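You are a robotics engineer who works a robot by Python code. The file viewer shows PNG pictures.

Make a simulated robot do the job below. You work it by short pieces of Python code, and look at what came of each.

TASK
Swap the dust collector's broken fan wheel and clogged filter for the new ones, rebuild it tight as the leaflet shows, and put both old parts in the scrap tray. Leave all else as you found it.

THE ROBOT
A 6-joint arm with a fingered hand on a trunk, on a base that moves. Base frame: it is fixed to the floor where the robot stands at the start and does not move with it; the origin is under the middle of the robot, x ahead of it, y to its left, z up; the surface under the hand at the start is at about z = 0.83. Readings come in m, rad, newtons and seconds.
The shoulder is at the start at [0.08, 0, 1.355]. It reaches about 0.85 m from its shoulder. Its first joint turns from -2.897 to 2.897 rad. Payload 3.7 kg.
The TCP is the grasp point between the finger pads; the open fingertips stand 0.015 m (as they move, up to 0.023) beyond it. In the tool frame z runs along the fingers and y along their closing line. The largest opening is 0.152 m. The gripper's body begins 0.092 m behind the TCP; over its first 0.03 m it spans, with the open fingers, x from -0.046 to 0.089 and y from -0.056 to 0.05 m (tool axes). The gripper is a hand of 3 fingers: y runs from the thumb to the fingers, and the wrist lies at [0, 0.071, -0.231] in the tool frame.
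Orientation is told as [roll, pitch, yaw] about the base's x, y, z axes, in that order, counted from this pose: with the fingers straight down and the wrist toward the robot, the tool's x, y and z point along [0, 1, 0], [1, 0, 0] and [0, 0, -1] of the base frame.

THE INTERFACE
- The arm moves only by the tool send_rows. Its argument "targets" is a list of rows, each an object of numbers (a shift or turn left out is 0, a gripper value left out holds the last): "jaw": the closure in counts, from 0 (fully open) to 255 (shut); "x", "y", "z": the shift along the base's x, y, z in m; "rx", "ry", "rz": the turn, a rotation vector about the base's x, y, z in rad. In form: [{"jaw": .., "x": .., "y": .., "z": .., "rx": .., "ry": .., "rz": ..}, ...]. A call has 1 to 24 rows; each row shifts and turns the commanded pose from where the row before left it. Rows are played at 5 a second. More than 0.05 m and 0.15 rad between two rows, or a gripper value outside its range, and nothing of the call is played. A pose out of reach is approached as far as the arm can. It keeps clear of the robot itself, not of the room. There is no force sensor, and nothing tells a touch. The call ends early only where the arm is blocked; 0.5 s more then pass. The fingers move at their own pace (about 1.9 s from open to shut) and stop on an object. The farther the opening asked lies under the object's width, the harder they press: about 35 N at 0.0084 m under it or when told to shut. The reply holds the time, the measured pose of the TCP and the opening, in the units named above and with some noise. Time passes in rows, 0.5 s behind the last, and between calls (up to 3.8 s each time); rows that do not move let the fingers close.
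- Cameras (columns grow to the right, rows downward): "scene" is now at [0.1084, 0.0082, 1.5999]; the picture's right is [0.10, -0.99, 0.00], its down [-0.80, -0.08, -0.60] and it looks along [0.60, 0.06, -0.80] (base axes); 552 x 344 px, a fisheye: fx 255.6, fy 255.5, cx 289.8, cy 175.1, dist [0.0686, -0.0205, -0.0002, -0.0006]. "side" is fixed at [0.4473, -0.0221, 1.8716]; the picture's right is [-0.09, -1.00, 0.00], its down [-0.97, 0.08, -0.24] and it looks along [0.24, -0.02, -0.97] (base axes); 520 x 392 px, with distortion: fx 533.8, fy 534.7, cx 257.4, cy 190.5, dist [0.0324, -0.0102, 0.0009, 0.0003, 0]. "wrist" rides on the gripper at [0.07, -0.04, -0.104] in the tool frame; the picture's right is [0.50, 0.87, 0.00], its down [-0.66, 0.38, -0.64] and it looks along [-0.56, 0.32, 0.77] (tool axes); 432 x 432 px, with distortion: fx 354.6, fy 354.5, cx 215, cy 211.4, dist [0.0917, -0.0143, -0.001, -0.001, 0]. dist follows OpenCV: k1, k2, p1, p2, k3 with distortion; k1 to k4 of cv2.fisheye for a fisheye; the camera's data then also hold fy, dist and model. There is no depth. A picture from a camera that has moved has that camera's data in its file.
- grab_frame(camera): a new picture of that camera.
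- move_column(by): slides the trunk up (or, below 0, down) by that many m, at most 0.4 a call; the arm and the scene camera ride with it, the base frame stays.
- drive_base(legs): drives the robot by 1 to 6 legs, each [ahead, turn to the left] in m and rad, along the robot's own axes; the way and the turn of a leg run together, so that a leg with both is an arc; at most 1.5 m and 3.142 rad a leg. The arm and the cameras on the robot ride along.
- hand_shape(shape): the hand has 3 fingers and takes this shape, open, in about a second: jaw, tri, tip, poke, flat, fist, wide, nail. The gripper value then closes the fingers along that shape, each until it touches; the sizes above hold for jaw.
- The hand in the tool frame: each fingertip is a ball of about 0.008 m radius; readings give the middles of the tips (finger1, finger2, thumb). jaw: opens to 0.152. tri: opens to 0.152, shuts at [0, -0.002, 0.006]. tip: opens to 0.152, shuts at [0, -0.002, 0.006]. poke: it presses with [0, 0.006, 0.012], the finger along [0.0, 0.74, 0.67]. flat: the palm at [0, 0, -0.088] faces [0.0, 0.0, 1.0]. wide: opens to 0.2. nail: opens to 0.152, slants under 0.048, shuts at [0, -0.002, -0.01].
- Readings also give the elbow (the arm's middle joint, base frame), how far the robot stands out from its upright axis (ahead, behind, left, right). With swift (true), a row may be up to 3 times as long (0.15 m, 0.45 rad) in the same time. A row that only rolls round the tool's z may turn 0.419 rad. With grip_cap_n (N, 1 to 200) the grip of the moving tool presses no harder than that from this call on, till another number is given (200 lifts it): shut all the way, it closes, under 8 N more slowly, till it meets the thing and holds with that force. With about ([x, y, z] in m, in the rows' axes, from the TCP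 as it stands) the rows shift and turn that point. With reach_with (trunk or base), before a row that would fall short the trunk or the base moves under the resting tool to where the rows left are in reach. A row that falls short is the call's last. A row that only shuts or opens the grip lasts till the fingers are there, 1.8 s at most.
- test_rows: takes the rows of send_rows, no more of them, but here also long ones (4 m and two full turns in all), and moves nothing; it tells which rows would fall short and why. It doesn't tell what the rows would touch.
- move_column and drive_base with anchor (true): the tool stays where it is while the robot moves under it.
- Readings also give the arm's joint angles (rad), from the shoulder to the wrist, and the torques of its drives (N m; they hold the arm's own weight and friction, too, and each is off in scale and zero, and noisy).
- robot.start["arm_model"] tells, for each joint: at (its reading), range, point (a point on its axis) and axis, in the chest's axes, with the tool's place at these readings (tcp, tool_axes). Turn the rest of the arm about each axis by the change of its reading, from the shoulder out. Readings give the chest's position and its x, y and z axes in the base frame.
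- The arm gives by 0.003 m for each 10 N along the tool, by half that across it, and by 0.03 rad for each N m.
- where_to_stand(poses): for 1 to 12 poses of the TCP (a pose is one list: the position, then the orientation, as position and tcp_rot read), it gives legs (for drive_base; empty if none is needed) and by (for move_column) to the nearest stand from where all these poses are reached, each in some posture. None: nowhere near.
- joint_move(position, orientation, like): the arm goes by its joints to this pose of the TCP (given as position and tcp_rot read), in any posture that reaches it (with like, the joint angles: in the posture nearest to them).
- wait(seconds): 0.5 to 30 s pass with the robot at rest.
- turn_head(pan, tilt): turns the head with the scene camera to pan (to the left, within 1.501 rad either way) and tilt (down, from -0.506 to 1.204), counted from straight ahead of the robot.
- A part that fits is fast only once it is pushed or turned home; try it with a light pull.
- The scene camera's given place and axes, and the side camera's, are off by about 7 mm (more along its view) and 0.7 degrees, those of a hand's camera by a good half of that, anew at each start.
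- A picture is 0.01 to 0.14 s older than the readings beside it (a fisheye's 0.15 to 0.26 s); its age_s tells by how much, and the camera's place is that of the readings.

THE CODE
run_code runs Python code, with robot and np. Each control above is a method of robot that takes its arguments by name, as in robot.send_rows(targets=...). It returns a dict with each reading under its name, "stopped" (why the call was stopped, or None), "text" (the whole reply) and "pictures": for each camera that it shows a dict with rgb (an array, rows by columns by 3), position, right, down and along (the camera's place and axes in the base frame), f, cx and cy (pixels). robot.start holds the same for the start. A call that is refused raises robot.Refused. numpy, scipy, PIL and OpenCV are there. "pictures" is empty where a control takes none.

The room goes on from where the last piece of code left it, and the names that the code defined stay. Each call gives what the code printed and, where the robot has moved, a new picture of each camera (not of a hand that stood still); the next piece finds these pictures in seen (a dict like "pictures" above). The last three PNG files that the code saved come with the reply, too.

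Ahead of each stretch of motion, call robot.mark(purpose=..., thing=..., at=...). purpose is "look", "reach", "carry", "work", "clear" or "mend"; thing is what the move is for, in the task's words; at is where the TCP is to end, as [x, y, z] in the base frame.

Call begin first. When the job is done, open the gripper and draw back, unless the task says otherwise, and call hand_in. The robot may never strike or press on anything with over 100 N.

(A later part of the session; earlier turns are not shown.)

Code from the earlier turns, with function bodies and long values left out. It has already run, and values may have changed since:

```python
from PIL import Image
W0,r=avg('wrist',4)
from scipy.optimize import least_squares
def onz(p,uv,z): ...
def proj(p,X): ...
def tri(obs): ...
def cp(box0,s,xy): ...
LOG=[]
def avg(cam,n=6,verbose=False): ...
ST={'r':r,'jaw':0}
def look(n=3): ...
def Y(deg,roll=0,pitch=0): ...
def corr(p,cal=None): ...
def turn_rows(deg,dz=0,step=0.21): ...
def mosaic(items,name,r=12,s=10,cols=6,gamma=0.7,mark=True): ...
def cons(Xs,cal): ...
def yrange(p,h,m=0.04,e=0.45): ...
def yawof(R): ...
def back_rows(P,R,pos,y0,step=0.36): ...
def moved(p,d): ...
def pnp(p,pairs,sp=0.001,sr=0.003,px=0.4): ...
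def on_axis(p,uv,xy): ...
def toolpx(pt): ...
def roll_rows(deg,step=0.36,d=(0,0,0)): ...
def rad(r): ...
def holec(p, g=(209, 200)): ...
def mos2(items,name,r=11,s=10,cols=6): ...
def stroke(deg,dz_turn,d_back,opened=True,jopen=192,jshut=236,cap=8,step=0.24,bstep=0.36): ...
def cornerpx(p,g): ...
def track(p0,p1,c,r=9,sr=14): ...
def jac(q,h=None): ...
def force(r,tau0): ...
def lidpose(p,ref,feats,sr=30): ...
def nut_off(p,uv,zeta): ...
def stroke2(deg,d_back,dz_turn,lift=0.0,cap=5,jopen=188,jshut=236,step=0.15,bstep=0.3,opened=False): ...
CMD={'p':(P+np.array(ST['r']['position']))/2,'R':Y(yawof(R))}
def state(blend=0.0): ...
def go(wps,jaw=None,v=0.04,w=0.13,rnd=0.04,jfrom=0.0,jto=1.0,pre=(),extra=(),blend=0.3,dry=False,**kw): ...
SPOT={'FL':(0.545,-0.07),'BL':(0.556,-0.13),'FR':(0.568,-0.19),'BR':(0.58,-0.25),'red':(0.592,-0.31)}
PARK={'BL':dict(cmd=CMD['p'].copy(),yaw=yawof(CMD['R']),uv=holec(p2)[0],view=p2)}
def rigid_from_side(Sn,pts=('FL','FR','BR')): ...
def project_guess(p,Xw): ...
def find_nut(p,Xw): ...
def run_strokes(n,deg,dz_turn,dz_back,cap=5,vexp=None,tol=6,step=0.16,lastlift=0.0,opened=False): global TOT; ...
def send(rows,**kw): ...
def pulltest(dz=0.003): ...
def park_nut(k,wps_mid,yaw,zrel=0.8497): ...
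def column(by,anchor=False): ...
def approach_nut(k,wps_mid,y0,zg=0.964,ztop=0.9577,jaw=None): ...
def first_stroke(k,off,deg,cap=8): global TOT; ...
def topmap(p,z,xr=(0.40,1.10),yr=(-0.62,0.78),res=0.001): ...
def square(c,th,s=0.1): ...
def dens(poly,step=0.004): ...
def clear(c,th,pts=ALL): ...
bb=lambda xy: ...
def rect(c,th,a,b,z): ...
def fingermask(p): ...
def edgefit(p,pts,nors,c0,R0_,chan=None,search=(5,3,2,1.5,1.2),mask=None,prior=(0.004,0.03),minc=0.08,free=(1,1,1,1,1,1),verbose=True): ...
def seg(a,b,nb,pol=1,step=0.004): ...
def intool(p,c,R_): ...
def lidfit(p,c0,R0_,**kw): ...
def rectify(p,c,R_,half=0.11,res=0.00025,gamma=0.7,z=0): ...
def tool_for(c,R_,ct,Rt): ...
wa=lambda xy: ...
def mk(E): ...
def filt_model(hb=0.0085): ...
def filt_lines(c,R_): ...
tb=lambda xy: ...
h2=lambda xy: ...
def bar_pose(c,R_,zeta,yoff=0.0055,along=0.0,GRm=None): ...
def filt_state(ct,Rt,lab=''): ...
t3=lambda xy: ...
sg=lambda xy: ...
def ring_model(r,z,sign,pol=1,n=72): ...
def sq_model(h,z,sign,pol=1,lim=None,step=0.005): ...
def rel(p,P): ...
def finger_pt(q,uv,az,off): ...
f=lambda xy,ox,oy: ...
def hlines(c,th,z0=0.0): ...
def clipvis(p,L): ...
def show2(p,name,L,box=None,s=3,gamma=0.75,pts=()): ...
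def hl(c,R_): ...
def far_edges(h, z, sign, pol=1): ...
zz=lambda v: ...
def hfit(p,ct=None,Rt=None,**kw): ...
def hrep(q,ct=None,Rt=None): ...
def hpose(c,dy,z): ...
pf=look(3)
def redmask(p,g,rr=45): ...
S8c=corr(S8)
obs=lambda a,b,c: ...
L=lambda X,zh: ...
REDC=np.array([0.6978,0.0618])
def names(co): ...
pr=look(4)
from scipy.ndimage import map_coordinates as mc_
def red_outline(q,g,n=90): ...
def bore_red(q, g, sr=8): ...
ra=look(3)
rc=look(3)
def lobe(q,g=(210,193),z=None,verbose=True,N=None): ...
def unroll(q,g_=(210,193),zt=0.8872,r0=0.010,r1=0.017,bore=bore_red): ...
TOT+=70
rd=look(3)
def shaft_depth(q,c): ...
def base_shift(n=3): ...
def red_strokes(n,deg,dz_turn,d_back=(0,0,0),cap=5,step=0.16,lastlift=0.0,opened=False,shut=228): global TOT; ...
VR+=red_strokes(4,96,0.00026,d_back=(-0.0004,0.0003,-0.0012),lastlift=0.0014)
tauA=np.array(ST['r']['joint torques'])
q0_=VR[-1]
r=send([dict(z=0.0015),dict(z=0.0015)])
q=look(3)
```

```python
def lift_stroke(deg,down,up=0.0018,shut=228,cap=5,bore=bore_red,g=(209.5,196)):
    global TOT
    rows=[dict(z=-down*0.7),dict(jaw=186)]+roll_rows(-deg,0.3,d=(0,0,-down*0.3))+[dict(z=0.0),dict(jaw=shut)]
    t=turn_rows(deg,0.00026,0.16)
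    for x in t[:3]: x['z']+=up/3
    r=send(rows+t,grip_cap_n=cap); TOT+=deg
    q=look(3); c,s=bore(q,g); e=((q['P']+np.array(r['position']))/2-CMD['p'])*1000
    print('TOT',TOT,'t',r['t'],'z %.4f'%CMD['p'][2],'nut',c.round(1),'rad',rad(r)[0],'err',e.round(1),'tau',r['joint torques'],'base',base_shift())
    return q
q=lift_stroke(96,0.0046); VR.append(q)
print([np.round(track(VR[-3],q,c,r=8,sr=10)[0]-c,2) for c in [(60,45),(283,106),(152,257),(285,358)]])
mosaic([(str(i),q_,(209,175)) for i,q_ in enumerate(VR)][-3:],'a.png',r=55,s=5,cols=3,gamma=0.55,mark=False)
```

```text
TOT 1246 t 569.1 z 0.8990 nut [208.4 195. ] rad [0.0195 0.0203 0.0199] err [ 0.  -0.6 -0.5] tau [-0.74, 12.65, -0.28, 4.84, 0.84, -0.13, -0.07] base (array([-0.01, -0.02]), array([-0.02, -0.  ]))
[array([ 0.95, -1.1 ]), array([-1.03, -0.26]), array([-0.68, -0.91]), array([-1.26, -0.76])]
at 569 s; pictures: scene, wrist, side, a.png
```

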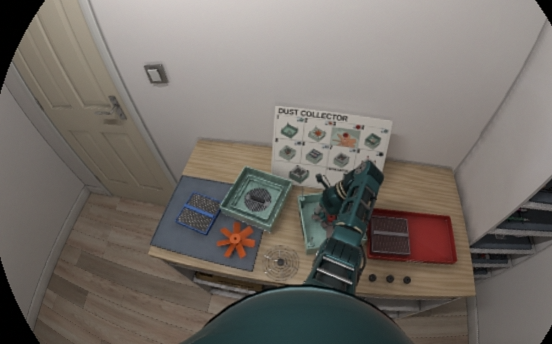

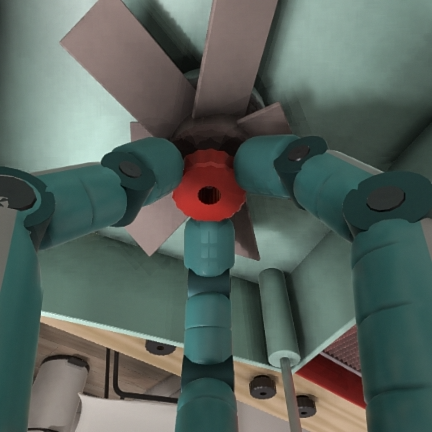

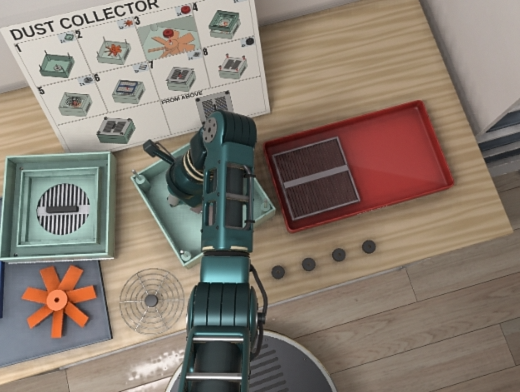

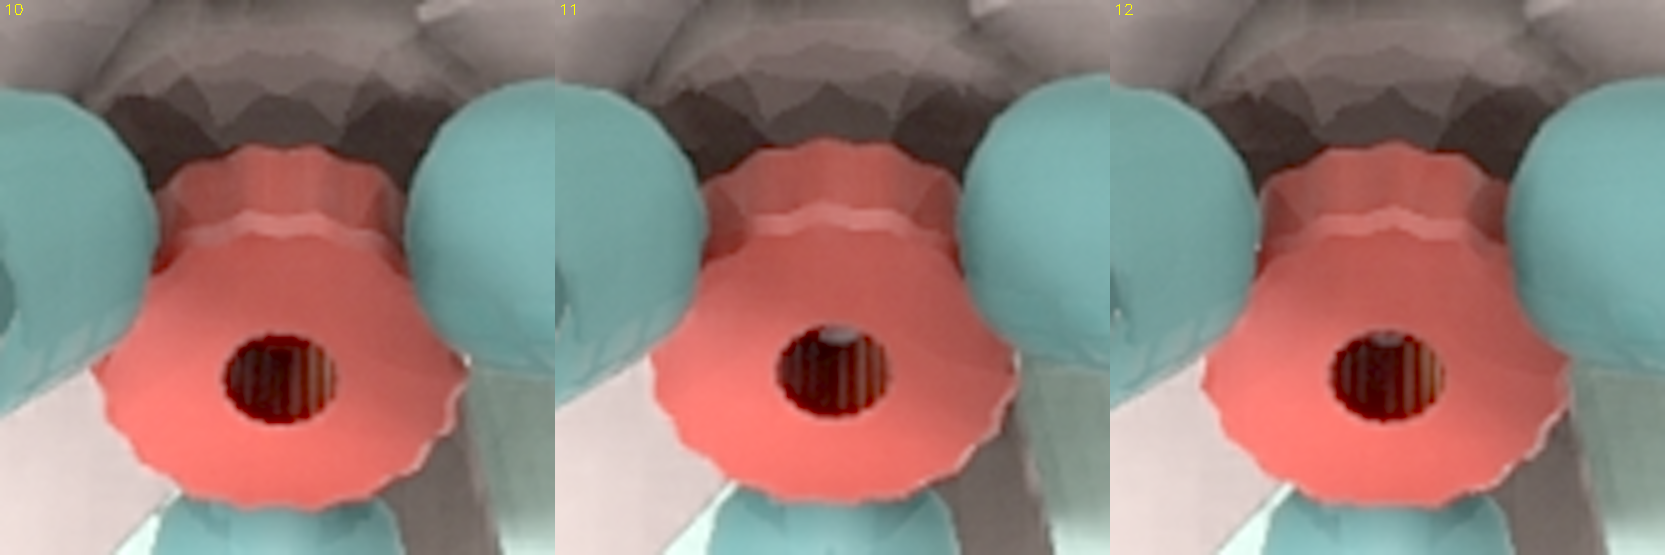

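```python
q=lift_stroke(96,0.0017,up=0.0026); VR.append(q)
print([np.round(track(VR[-2],q,c,r=8,sr=10)[0]-c,2) for c in [(60,45),(283,106),(152,257),(285,358)]])
mosaic([(str(i),q_,(209,175)) for i,q_ in enumerate(VR)][-3:],'a.png',r=55,s=5,cols=3,gamma=0.55,mark=False)
```

```text
TOT 1342 t 575.5 z 0.9002 nut [209.  195.1] rad [0.0195 0.0203 0.0199] err [-0.1 -0.4 -1.5] tau [-0.43, 14.47, 0.39, 4.63, 0.73, 0.14, -0.25] base (array([-0.01, -0.02]), array([-0.02,  0.  ]))
[array([0.87, 2.22]), array([-0.12, -0.66]), array([ 2.24, -0.12]), array([ 2.92, -1.34])]
at 575 s; pictures: scene, wrist, side, a.png
```

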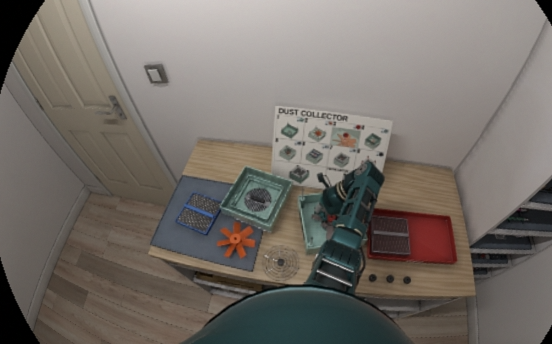

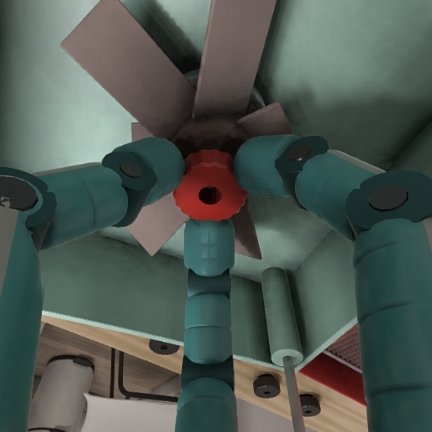

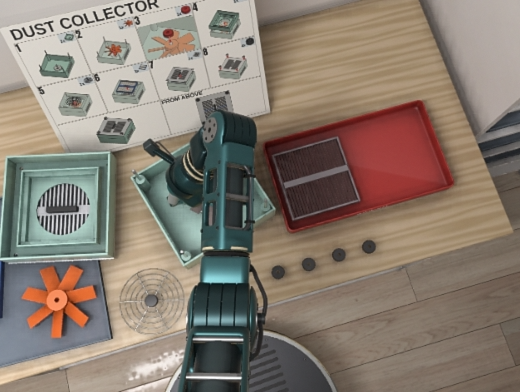

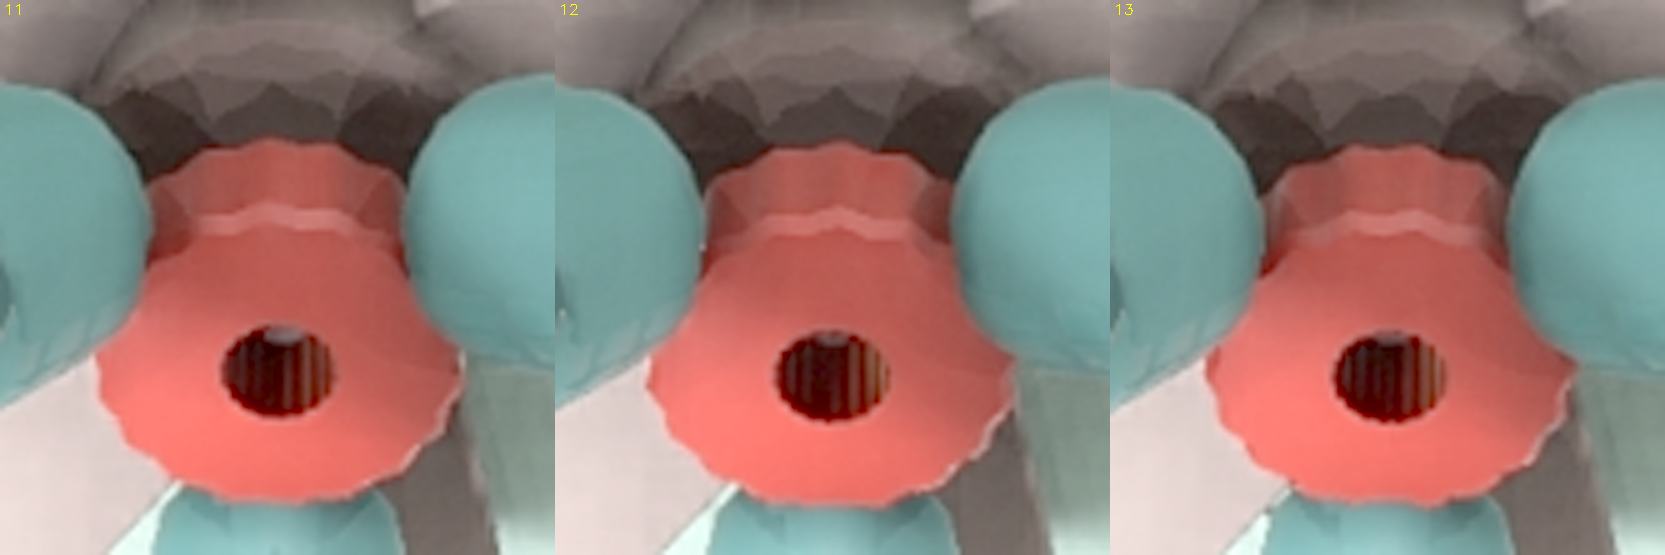

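```python
def nut_height(q,ref=None):
    # fit the camera on the fixed blade corners, then put the bore on the shaft's axis
    c,_=bore_red(q,(209.5,196)); out=[]
    for pt in [(199,118),(240,124),(150,140)]:
        u,sc=track(VR[1],q,pt,r=7,sr=12); out.append(round(c[1]-u[1]-(196.7-pt[1]),2))
    return out
for i,q in enumerate(VR): print(i,nut_height(q))
mosaic([(str(i),q_,(209,150)) for i,q_ in enumerate(VR)][2:],'a.png',r=50,s=3,cols=6,gamma=0.5,mark=False)
```

```text
0 [np.float64(-0.57), np.float64(-0.76), np.float64(-4.37)]
1 [np.float64(0.03), np.float64(0.01), np.float64(0.02)]
2 [np.float64(0.12), np.float64(-0.1), np.float64(0.59)]
3 [np.float64(0.73), np.float64(0.25), np.float64(1.13)]
4 [np.float64(1.91), np.float64(0.61), np.float64(0.4)]
5 [np.float64(3.07), np.float64(1.41), np.float64(0.41)]
6 [np.float64(2.27), np.float64(1.61), np.float64(0.56)]
7 [np.float64(8.93), np.float64(1.74), np.float64(-0.47)]
8 [np.float64(2.63), np.float64(2.38), np.float64(-1.55)]
9 [np.float64(8.93), np.float64(2.52), np.float64(-1.4)]
10 [np.float64(3.5), np.float64(3.78), np.float64(-2.85)]
11 [np.float64(3.57), np.float64(3.29), np.float64(-3.7)]
12 [np.float64(4.44), np.float64(3.34), np.float64(-2.65)]
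13 [np.float64(4.24), np.float64(4.32), np.float64(-2.65)]
at 575 s; pictures: a.png
```

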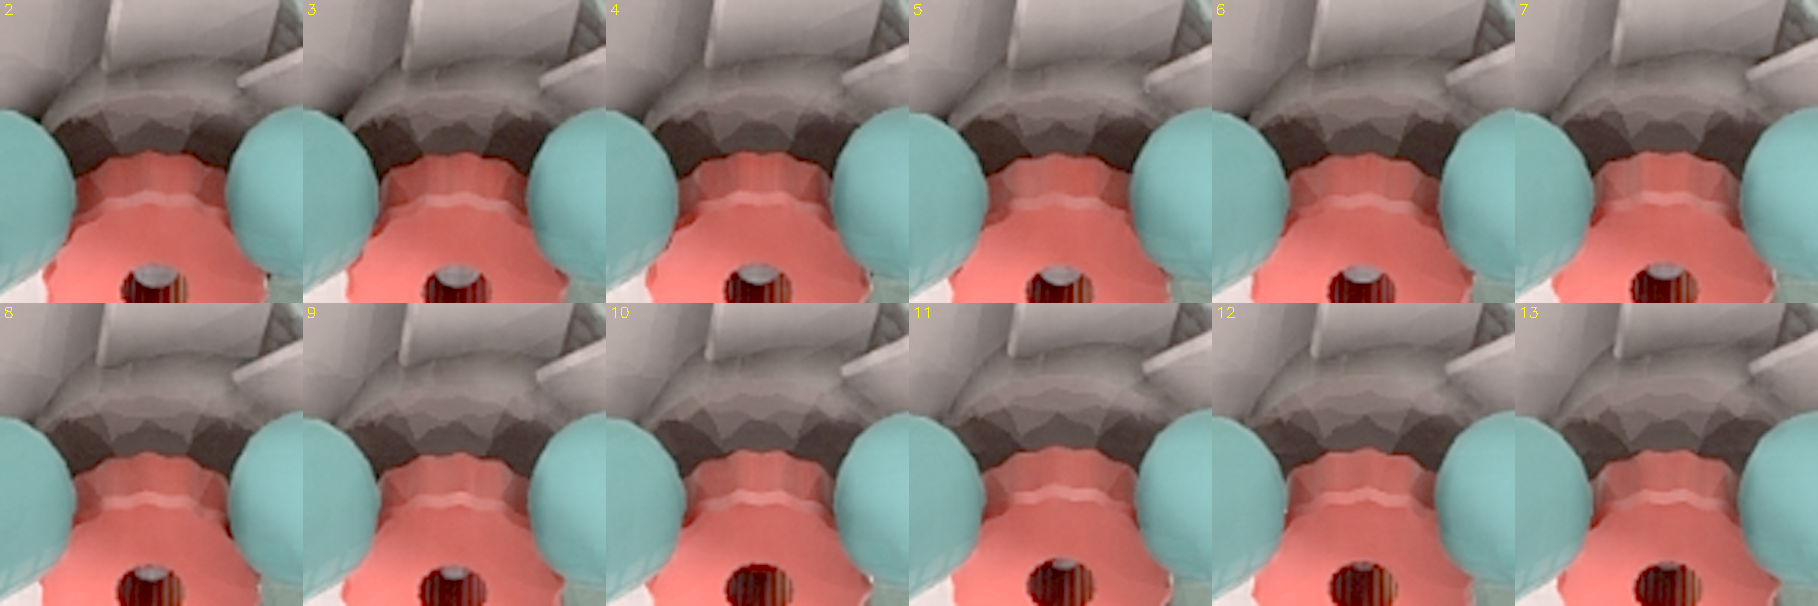

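```python
def rise(q):
    c,_=bore_red(q,(209.5,196)); u,sc=track(VR[-1],q,(240,120),r=7,sr=12); c0,_=bore_red(VR[-1],(209.5,196)); return round((c[1]-c0[1])-(u[1]-120),2)
q=lift_stroke(96,0.0025,up=0.0026); d=rise(q); VR.append(q); print('rise px',d)
mosaic([(str(i),q_,(209,165)) for i,q_ in enumerate(VR)][-3:],'a.png',r=60,s=4,cols=3,gamma=0.55,mark=False)
```

```text
TOT 1438 t 581.9 z 0.9006 nut [209.6 193.5] rad [0.0195 0.019  0.0199] err [-0.7 -0.7 -1.2] tau [-0.3, 13.45, -0.03, 4.34, 0.72, 0.14, -0.17] base (array([-0.02, -0.01]), array([-0.02,  0.01]))
rise px -0.62
at 582 s; pictures: scene, wrist, side, a.png
```

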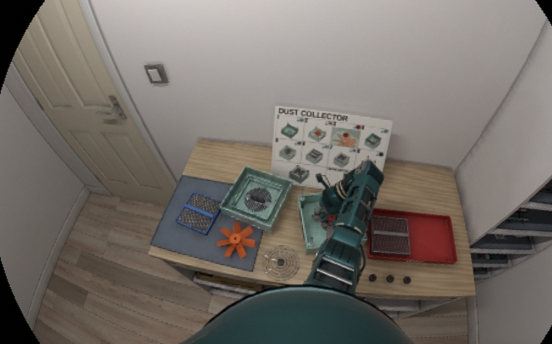

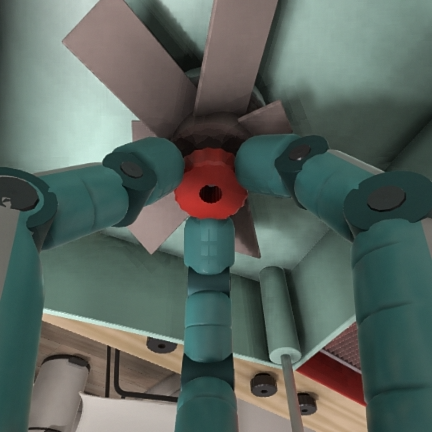

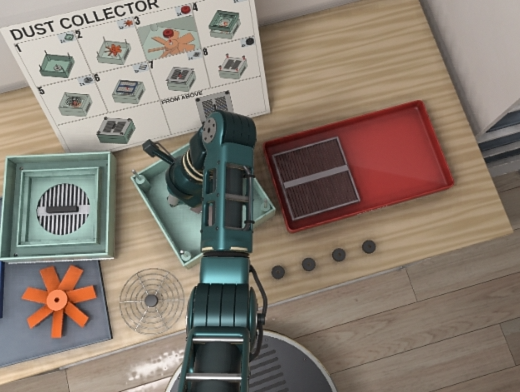

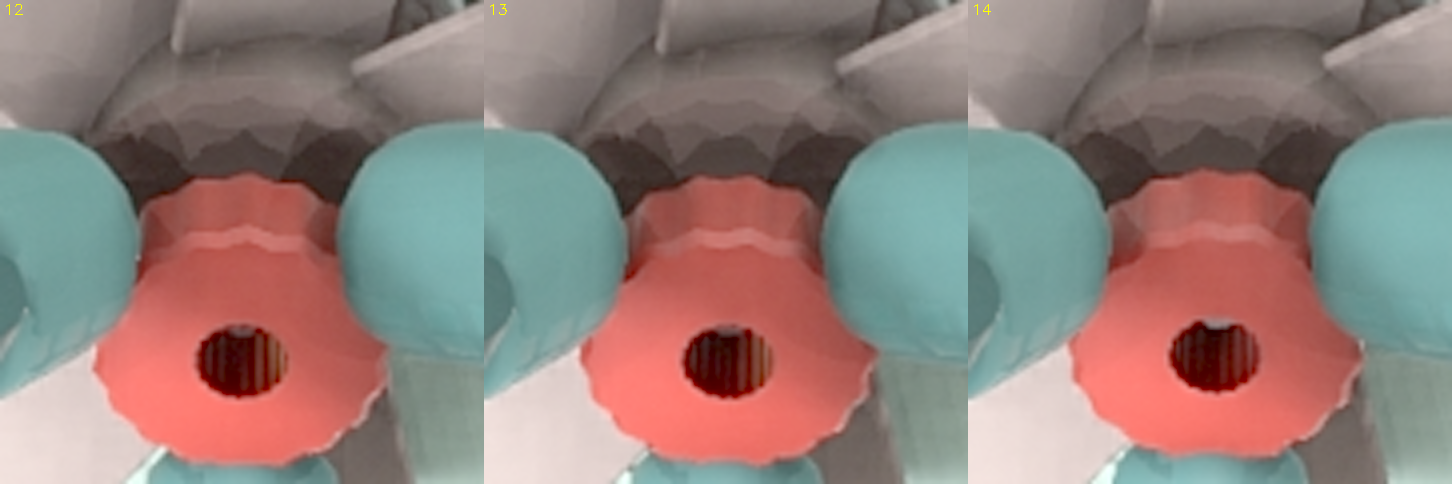

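```python
def shaft_depth2(q):
    c,_=bore_red(q,(209.5,196)); f=q['fl']; ys=np.arange(-11,13,0.05); G=f[...,2].astype(np.float32); Rr=f[...,0].astype(np.float32)
    v=np.mean([mc_(G,[c[1]+ys,c[0]+dx+0*ys],order=3) for dx in (-1,0,1)],0); w=np.mean([mc_(Rr,[c[1]+ys,c[0]+dx+0*ys],order=3) for dx in (-1,0,1)],0)
    i0=np.argmin(np.where((ys>2)&(ys<7),v,1e9)); k=np.where(v[:i0]>v[i0]+22)[0][-1]; k2=i0+np.where(w[i0:]>(w[i0]+w[-10:].mean())/2)[0][0]
    return round(ys[k2]-ys[k],2)
print([(i,float(shaft_depth2(q))) for i,q in enumerate(VR)], shaft_depth2(LOG[-4]))
mosaic([(str(i),q_,bore_red(q_,(209.5,196))[0]) for i,q_ in list(enumerate(VR))[7:12]+[('pull',LOG[-4])]+list(enumerate(VR))[12:]],'a.png',r=14,s=12,cols=5,gamma=0.55,mark=False)
```

```text
[(0, 9.7), (1, 10.6), (2, 10.85), (3, 11.45), (4, 11.45), (5, 11.9), (6, 12.8), (7, 13.15), (8, 13.65), (9, 14.3), (10, 18.3), (11, 15.65), (12, 18.4), (13, 17.85), (14, 16.15)] 14.95
at 582 s; pictures: a.png
```

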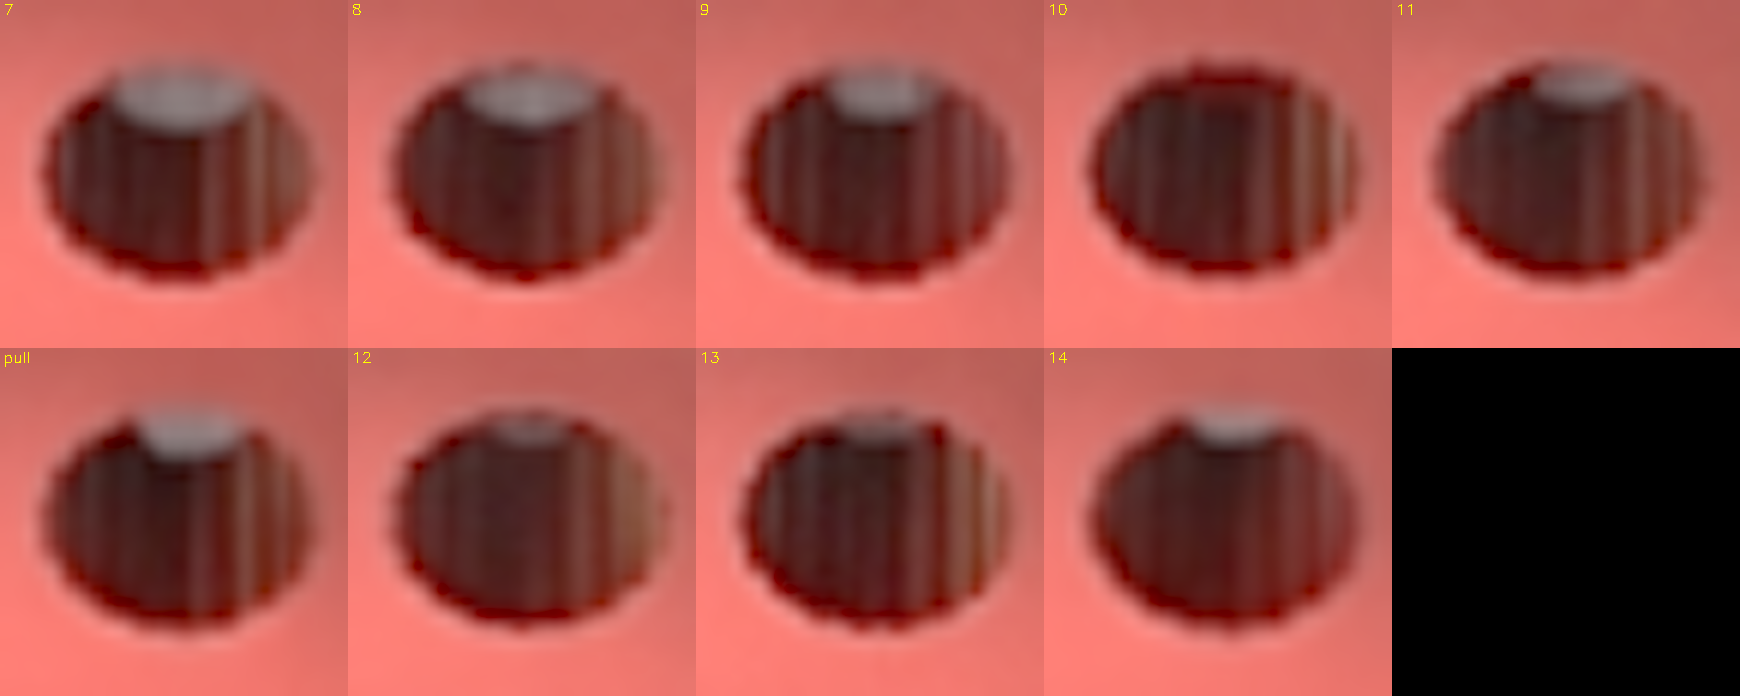

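```python
rows=[dict(z=-0.002),dict(jaw=186)]+roll_rows(-96,0.3,d=(0,0,-0.0022))+[dict(z=0.0),dict(jaw=228)]
t=turn_rows(96,0.0,0.14); n=len(t); print(n)
for x,dz in zip(t[3:],[0.0004,0.0006,0.0008,0.001,0.001,0.001,0.001,0.0008,0.0004]): x['z']+=dz
r=send(rows+t,grip_cap_n=5); TOT+=96; state(); q=look(3); print(bore_red(q,(209.5,195)),rad(r),r['joint torques'],base_shift(),rise(q)); VR.append(q)
mosaic([(str(i),q_,(209,165)) for i,q_ in enumerate(VR)][-2:],'b.png',r=70,s=5,cols=2,gamma=0.55,mark=False)
```

```text
13
t 589.0 cmd [0.6975 0.061  0.9034] yaw -68.0 err mm [0.3 1.5 0.7] deg [0.29 0.23 0.15] gap 0.0222 h 1.4272 q [0.351, 0.555, 0.0, 1.07, 0.653, -1.922, 1.222]
(array([208.6997, 197.9796]), array([10.5093,  8.9287])) (array([0.0197, 0.019 , 0.0199]), array([0.0078, 0.0061, 0.0056])) [0.42, 12.51, -0.1, 3.95, 0.66, -0.11, 0.05] (array([-0.02, -0.01]), array([-0.02,  0.  ])) 7.46
at 589 s; pictures: scene, wrist, side, b.png
```

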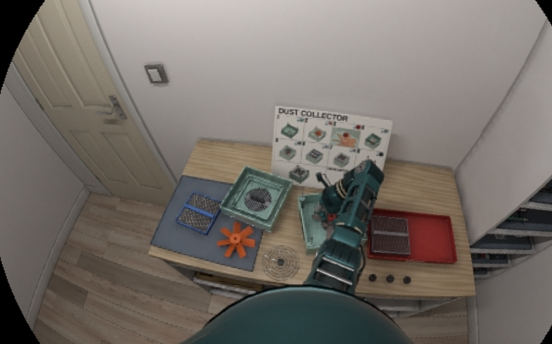

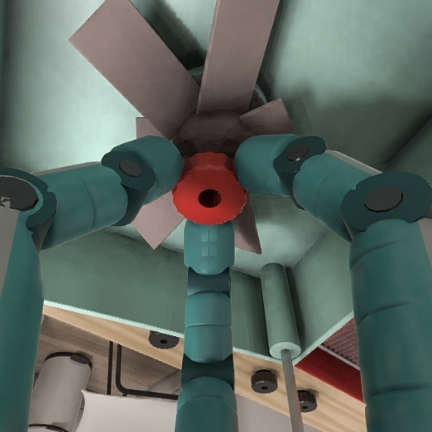

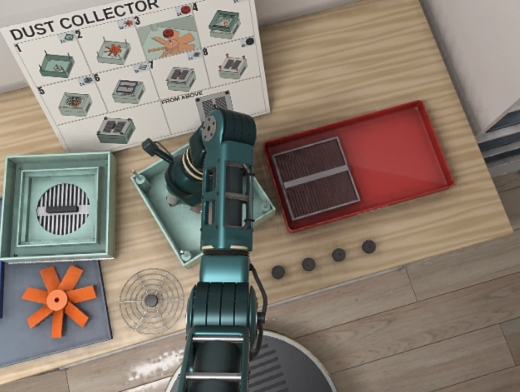

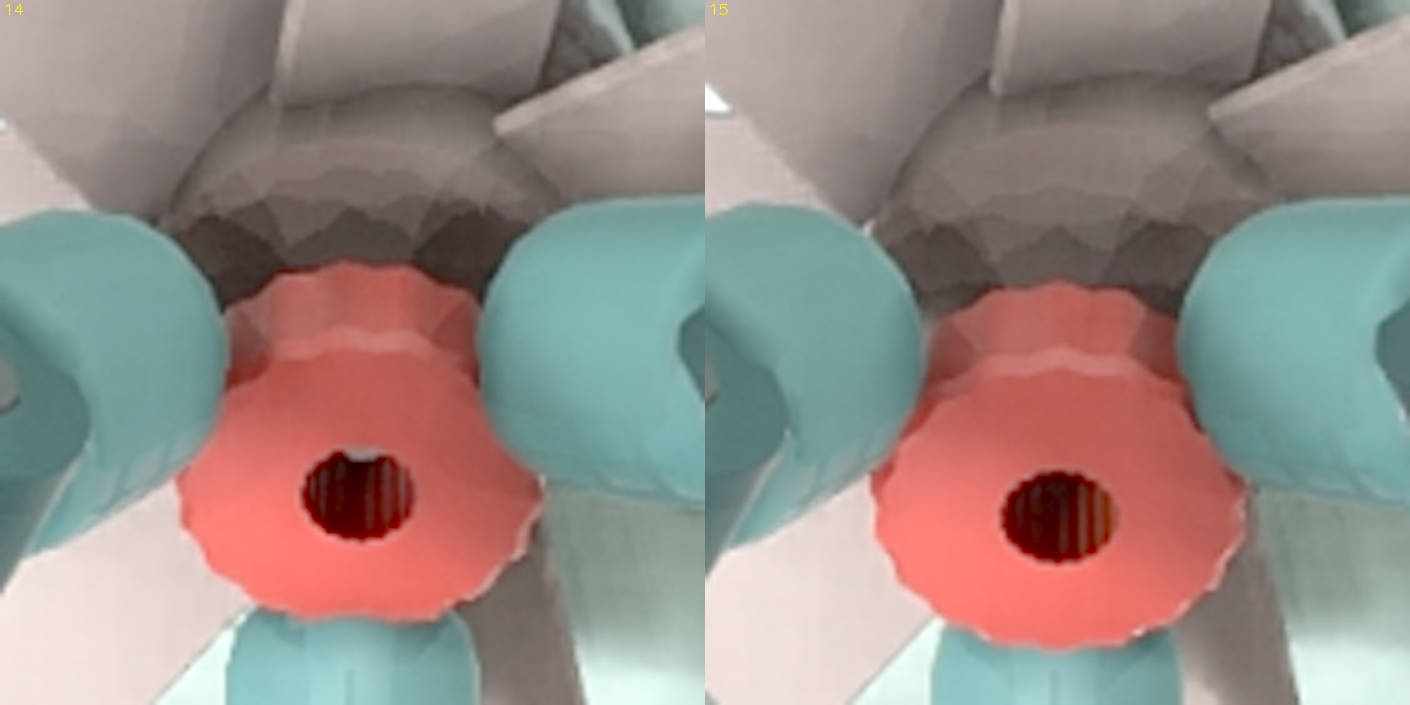

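```python
SPOT['red']=(0.533,-0.008); h=ST['r']['chest position'][2]; s=SPOT['red']
print([yrange((s[0],s[1],z),h) for z in (0.848,0.90,0.945)],yrange((0.61,0.02,0.945),h))
REDFREE=dict(cmd=CMD['p'].copy(),view=q)
robot.mark(purpose='carry',thing='red nut, to the bench',at=[s[0],s[1],0.848])
wp=[((0.6975,0.061,0.925),Y(-69)),((0.68,0.053,0.945),Y(-82)),((s[0]+0.01,s[1]+0.004,0.94),Y(-125)),((s[0],s[1],0.90),Y(-130)),((s[0],s[1],0.853),Y(-130))]
go(wp,v=0.032,rnd=0.016,dry=True)
go(wp,v=0.032,rnd=0.016,extra=[dict(z=-0.003),dict(z=-0.0017)],blend=0)
p1=look(3); print(bore_red(p1,(209,197)),rad(ST['r']))
assert ST['r']['finger_gap']>0.015
robot.mark(purpose='clear',thing='red nut',at=[s[0],s[1],0.9])
send([dict(jaw=184)]); state(0.3); p2=look(3); print(bore_red(p2,(209,197)))
PARK['red']=dict(cmd=CMD['p'].copy(),yaw=yawof(CMD['R']),uv=bore_red(p2,(209,197))[0],view=p2)
mosaic([('',p1,(209,190)),('',p2,(209,190))],'a.png',r=60,s=4,cols=2,gamma=0.6)
S9=avg('side',10); show2(S9,'side.png',[],box=(120,90,470,300),s=4);
```

```text
[(-183, -84, 99), (-182, -100, 82), (-181, -112, 69)] (-174, -98, 76)
14 ##############
t 592.7 cmd [ 0.533  -0.008   0.8483] yaw -130.0 err mm [ 0.4 -0.   0.7] deg [-0.06 -0.05  0.19] gap 0.0211 h 1.4272 q [0.67, -0.127, 0.0, 1.815, 0.668, -1.484, 1.859]
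(array([209.0741, 198.0455]), array([10.8724,  8.5801])) (array([0.0198, 0.019 , 0.02  ]), array([0.0062, 0.0061, 0.0067]))
t 594.0 cmd [ 0.533  -0.008   0.8483] yaw -130.0 err mm [0.4 0.  0.7] deg [-0.06 -0.06  0.18] gap 0.0422 h 1.4272 q [0.67, -0.127, 0.0, 1.815, 0.668, -1.484, 1.859]
(array([209.2983, 194.0919]), array([10.7269,  8.6079]))
at 594 s; pictures: scene, wrist, side, a.png, side.png
```

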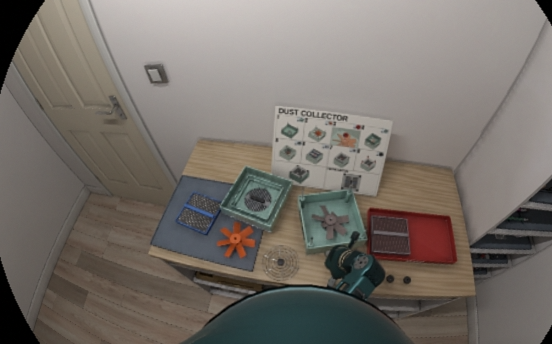

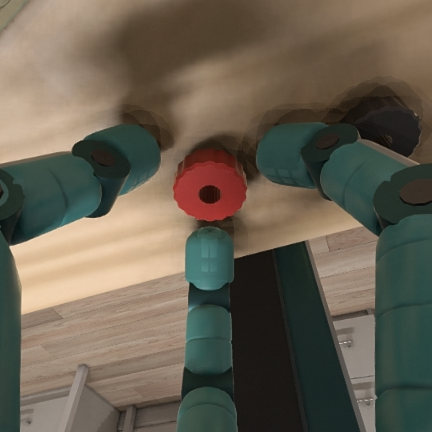

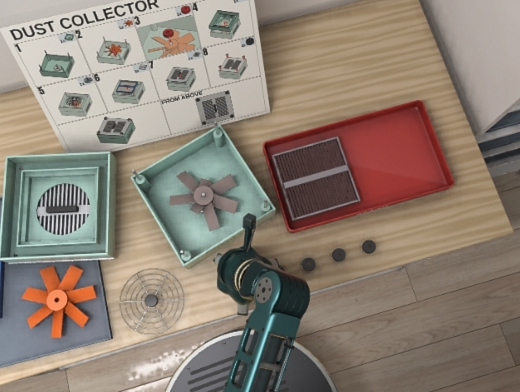

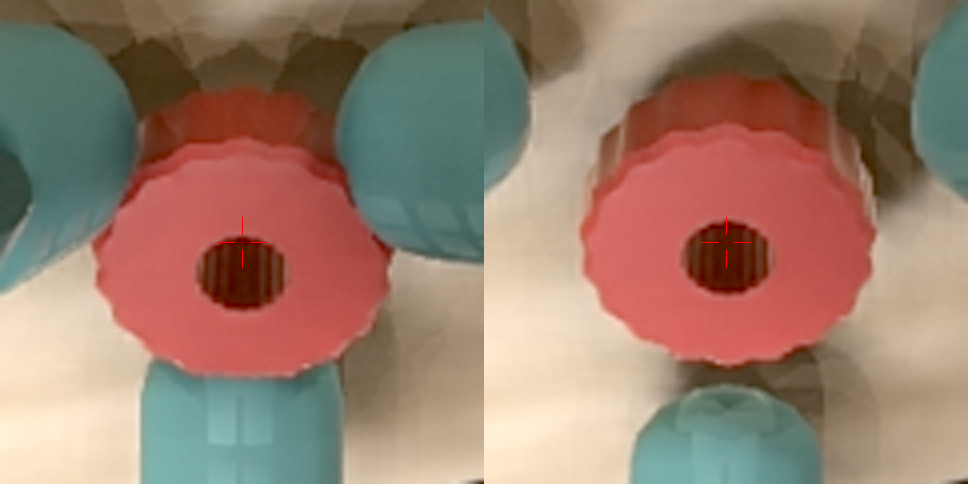

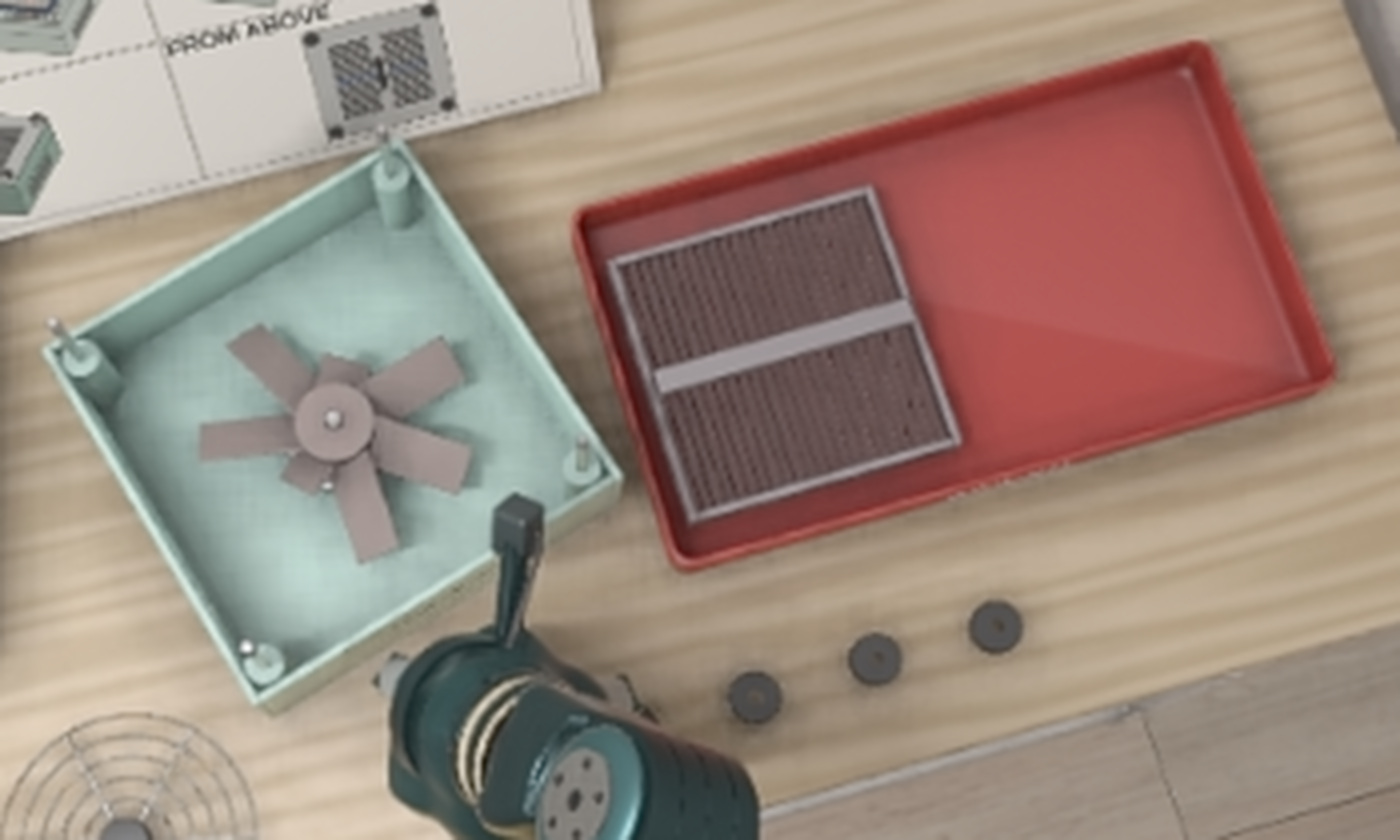

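```python
im=np.vstack([np.hstack([show2(q,None,[],box=(30,0,400,280),s=2.3,gamma=0.6) for q in (pr,ra)]),np.hstack([show2(q,None,[],box=(30,0,400,280),s=2.3,gamma=0.6) for q in (rc,rd)])]); Image.fromarray(im).save('a.png')
show2(W0,'b.png',[],box=(180,120,360,270),s=7,gamma=0.9);
show2(pf,'c.png',[],box=(0,270,140,400),s=8,gamma=0.9);
```

```text
at 594 s; pictures: a.png, b.png, c.png
```

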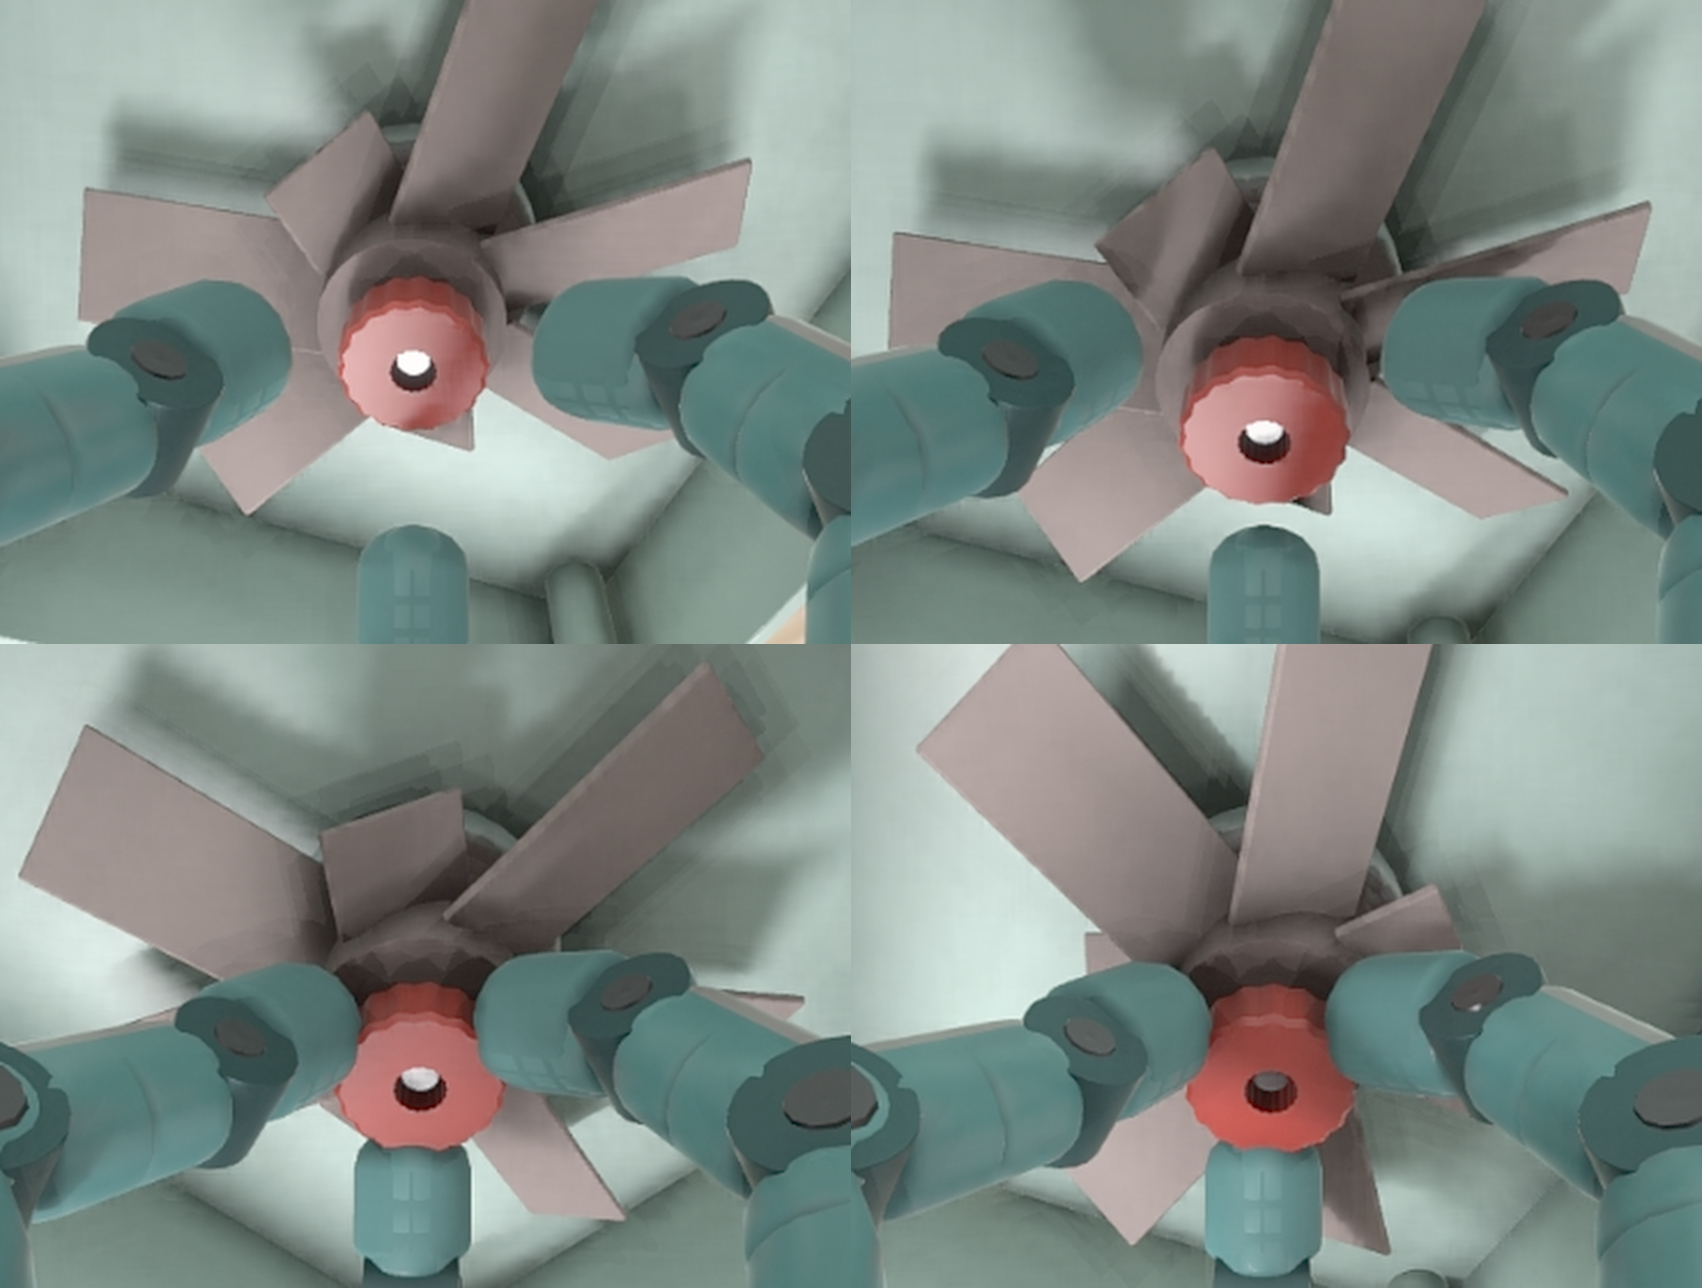

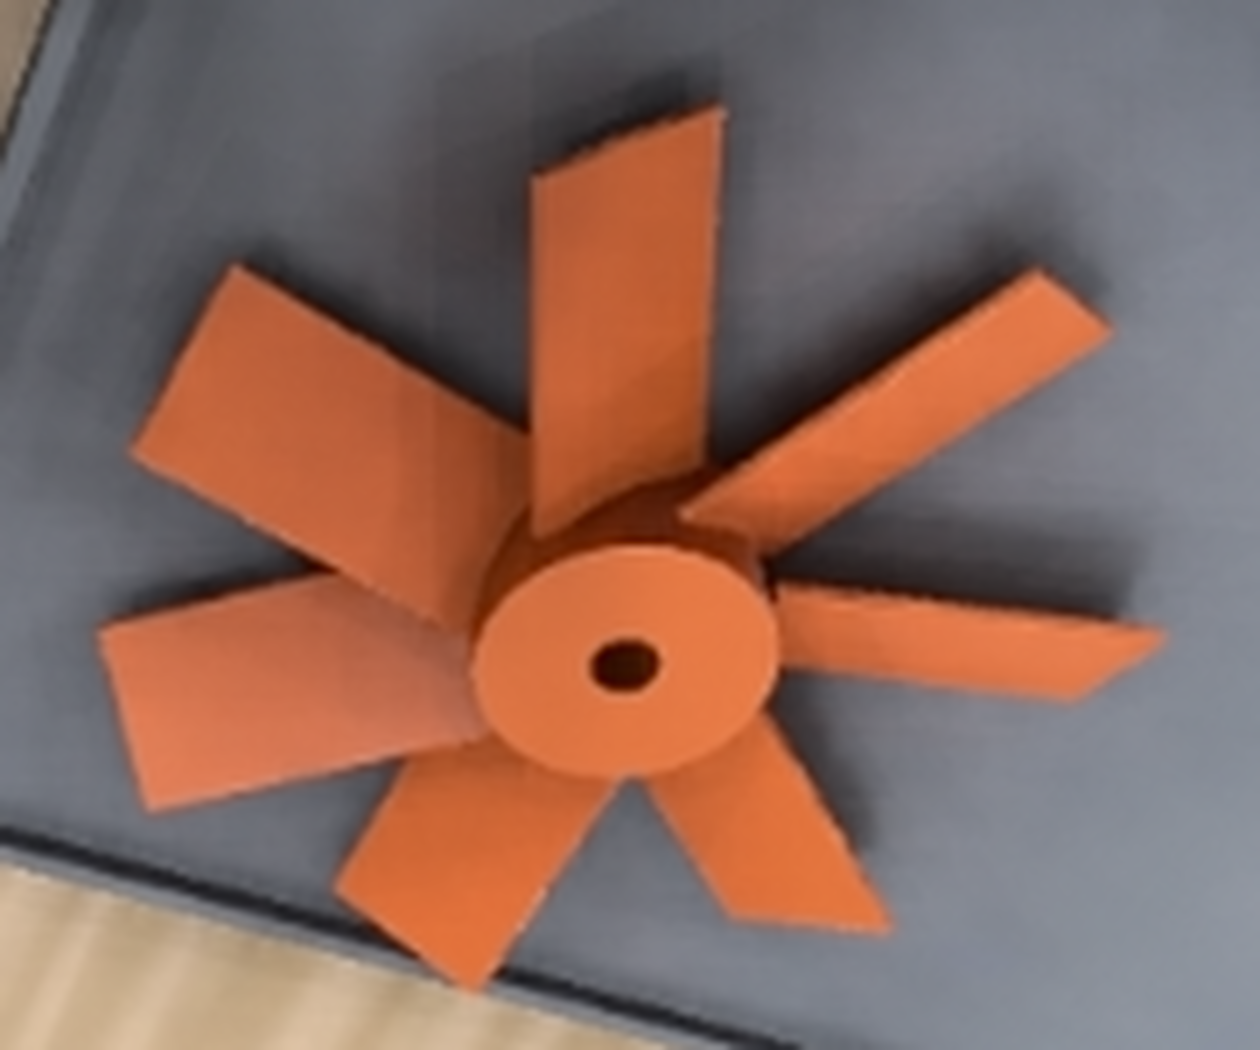

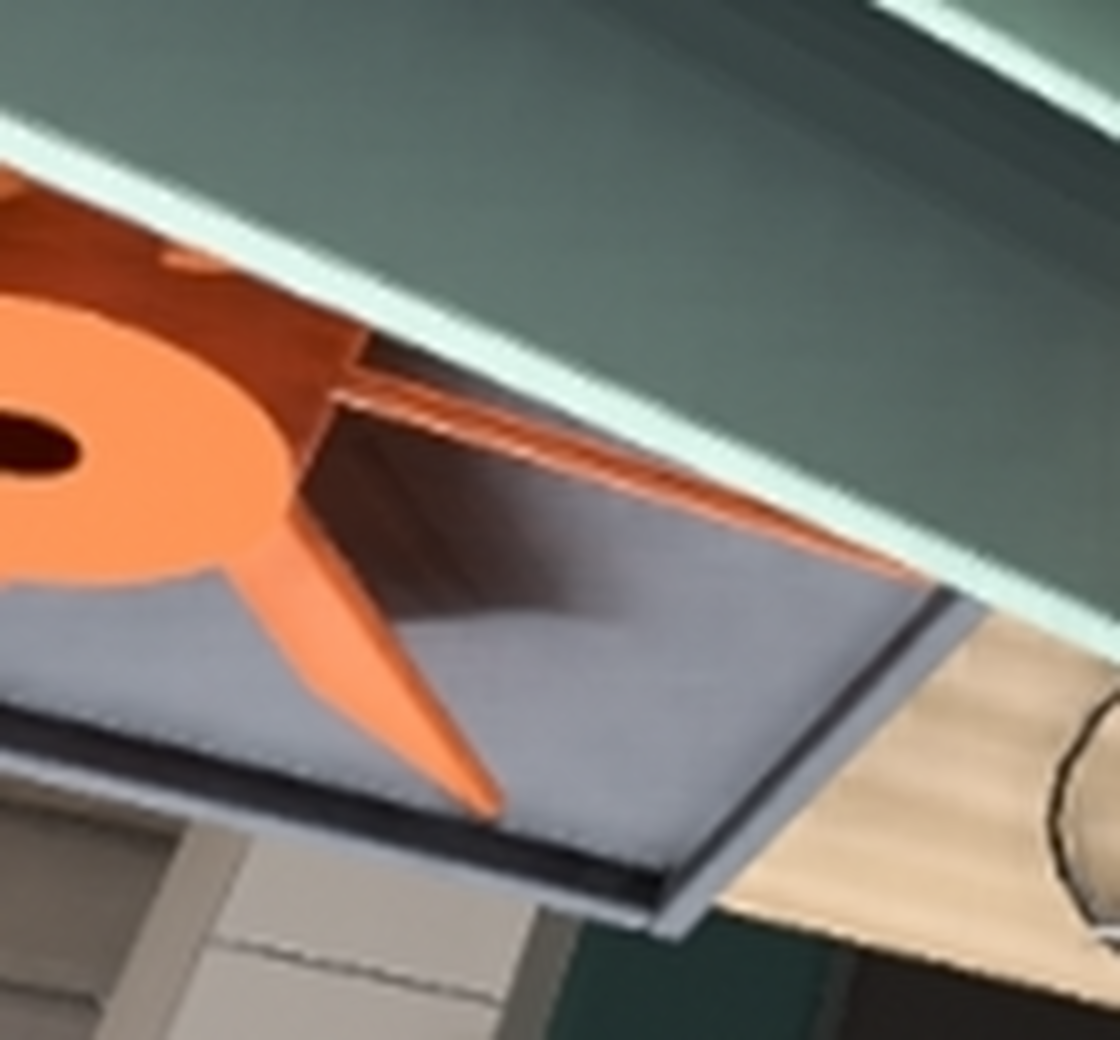

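```python
hiW=[(535,178),(1040,268),(1166,635),(892,932),(474,996),(150,812),(131,453)]
loW=[(724,105),(1112,330),(1078,700),(733,917),(333,888),(100,632),(234,264)]
# check which corner is the high one by fitting both ways
W0c=corr(W0); uW=lambda L:np.array([cp((180,120),7,u) for u in L])
def fanpts(x):
    cx,cy,zt,ph,R_,a,dh,dl=x[:8]; A=ph-np.arange(7)*2*np.pi/7; er=np.c_[np.cos(A),np.sin(A),0*A]; et=np.c_[-np.sin(A),np.cos(A),0*A]; c=np.array([cx,cy,zt])
    return c+R_*er+a*et-[0,0,dh], c+R_*er-a*et-[0,0,dl], c
hubW=uW([(470,672),(780,645),(625,545),(625,778),(520,575),(740,738)])
best=None
for ph in np.radians(np.arange(0,360,30)):
    def f(x):
        H,Lo,c=fanpts(x)
        return np.r_[(proj(W0c,H)-uW(hiW)).ravel(),(proj(W0c,Lo)-uW(loW)).ravel(),2*(proj(W0c,c)-uW([(625,665)])).ravel(),(proj(S8c,c)-np.array(cp((0,100),4.5,(256,899)))).ravel(),(np.hypot(*(onz(W0c,hubW,x[2])-c)[:,:2].T)-x[8])*1200]
    s=least_squares(f,[0.5275,0.345,0.86,ph,0.072,0.01,0.006,0.02,0.019],x_scale=[1e-3]*3+[0.02]+[1e-3]*5)
    if best is None or s.cost<best.cost: best=s
print(best.x.round(4),np.degrees(best.x[3])%(360/7),best.cost,np.abs(best.fun).max()); FANM=best.x
# old fan
pts={'A_hi':[(pr,(30,0),(80,318)),(rc,(30,0),(20,876-644))],'A_lo':[(pr,(30,0),(86,188)),(ra,(30,0),(894-851,234)),(rc,(30,0),(86,727-644))],'B_hi':[(pr,(30,0),(750,160)),(ra,(30,0),(1650-851,203)),(rc,(30,0),(803,997-644))]}
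for k,v in pts.items():
    Xp,e=tri([(corr(q),np.array(cp(o,2.3,u))) for q,o,u in v]); d=Xp[:2]-REDC; print(k,Xp,np.hypot(*d).round(4),np.degrees(np.arctan2(d[1],d[0])).round(1),e)
```

```text
[0.5272 0.3452 0.8599 2.1621 0.0667 0.011  0.005  0.0179 0.0194] 21.024502891865367 1.750040840649565 0.8040175836795462
A_hi [0.7438 0.1115 0.8714] 0.0677 47.2 [array([-0.3,  1.6]), array([ 1.1, -1.8])]
A_lo [0.7568 0.0965 0.8567] 0.0684 30.4 [array([0.7, 3. ]), array([-1.3, -2.4]), array([ 0.8, -0.7])]
B_hi [ 0.682  -0.0028  0.8709] 0.0665 -103.7 [array([1. , 2.5]), array([-2.2, -3.8]), array([0.6, 1.2])]
at 594 s; pictures: none, as the robot has not moved
```

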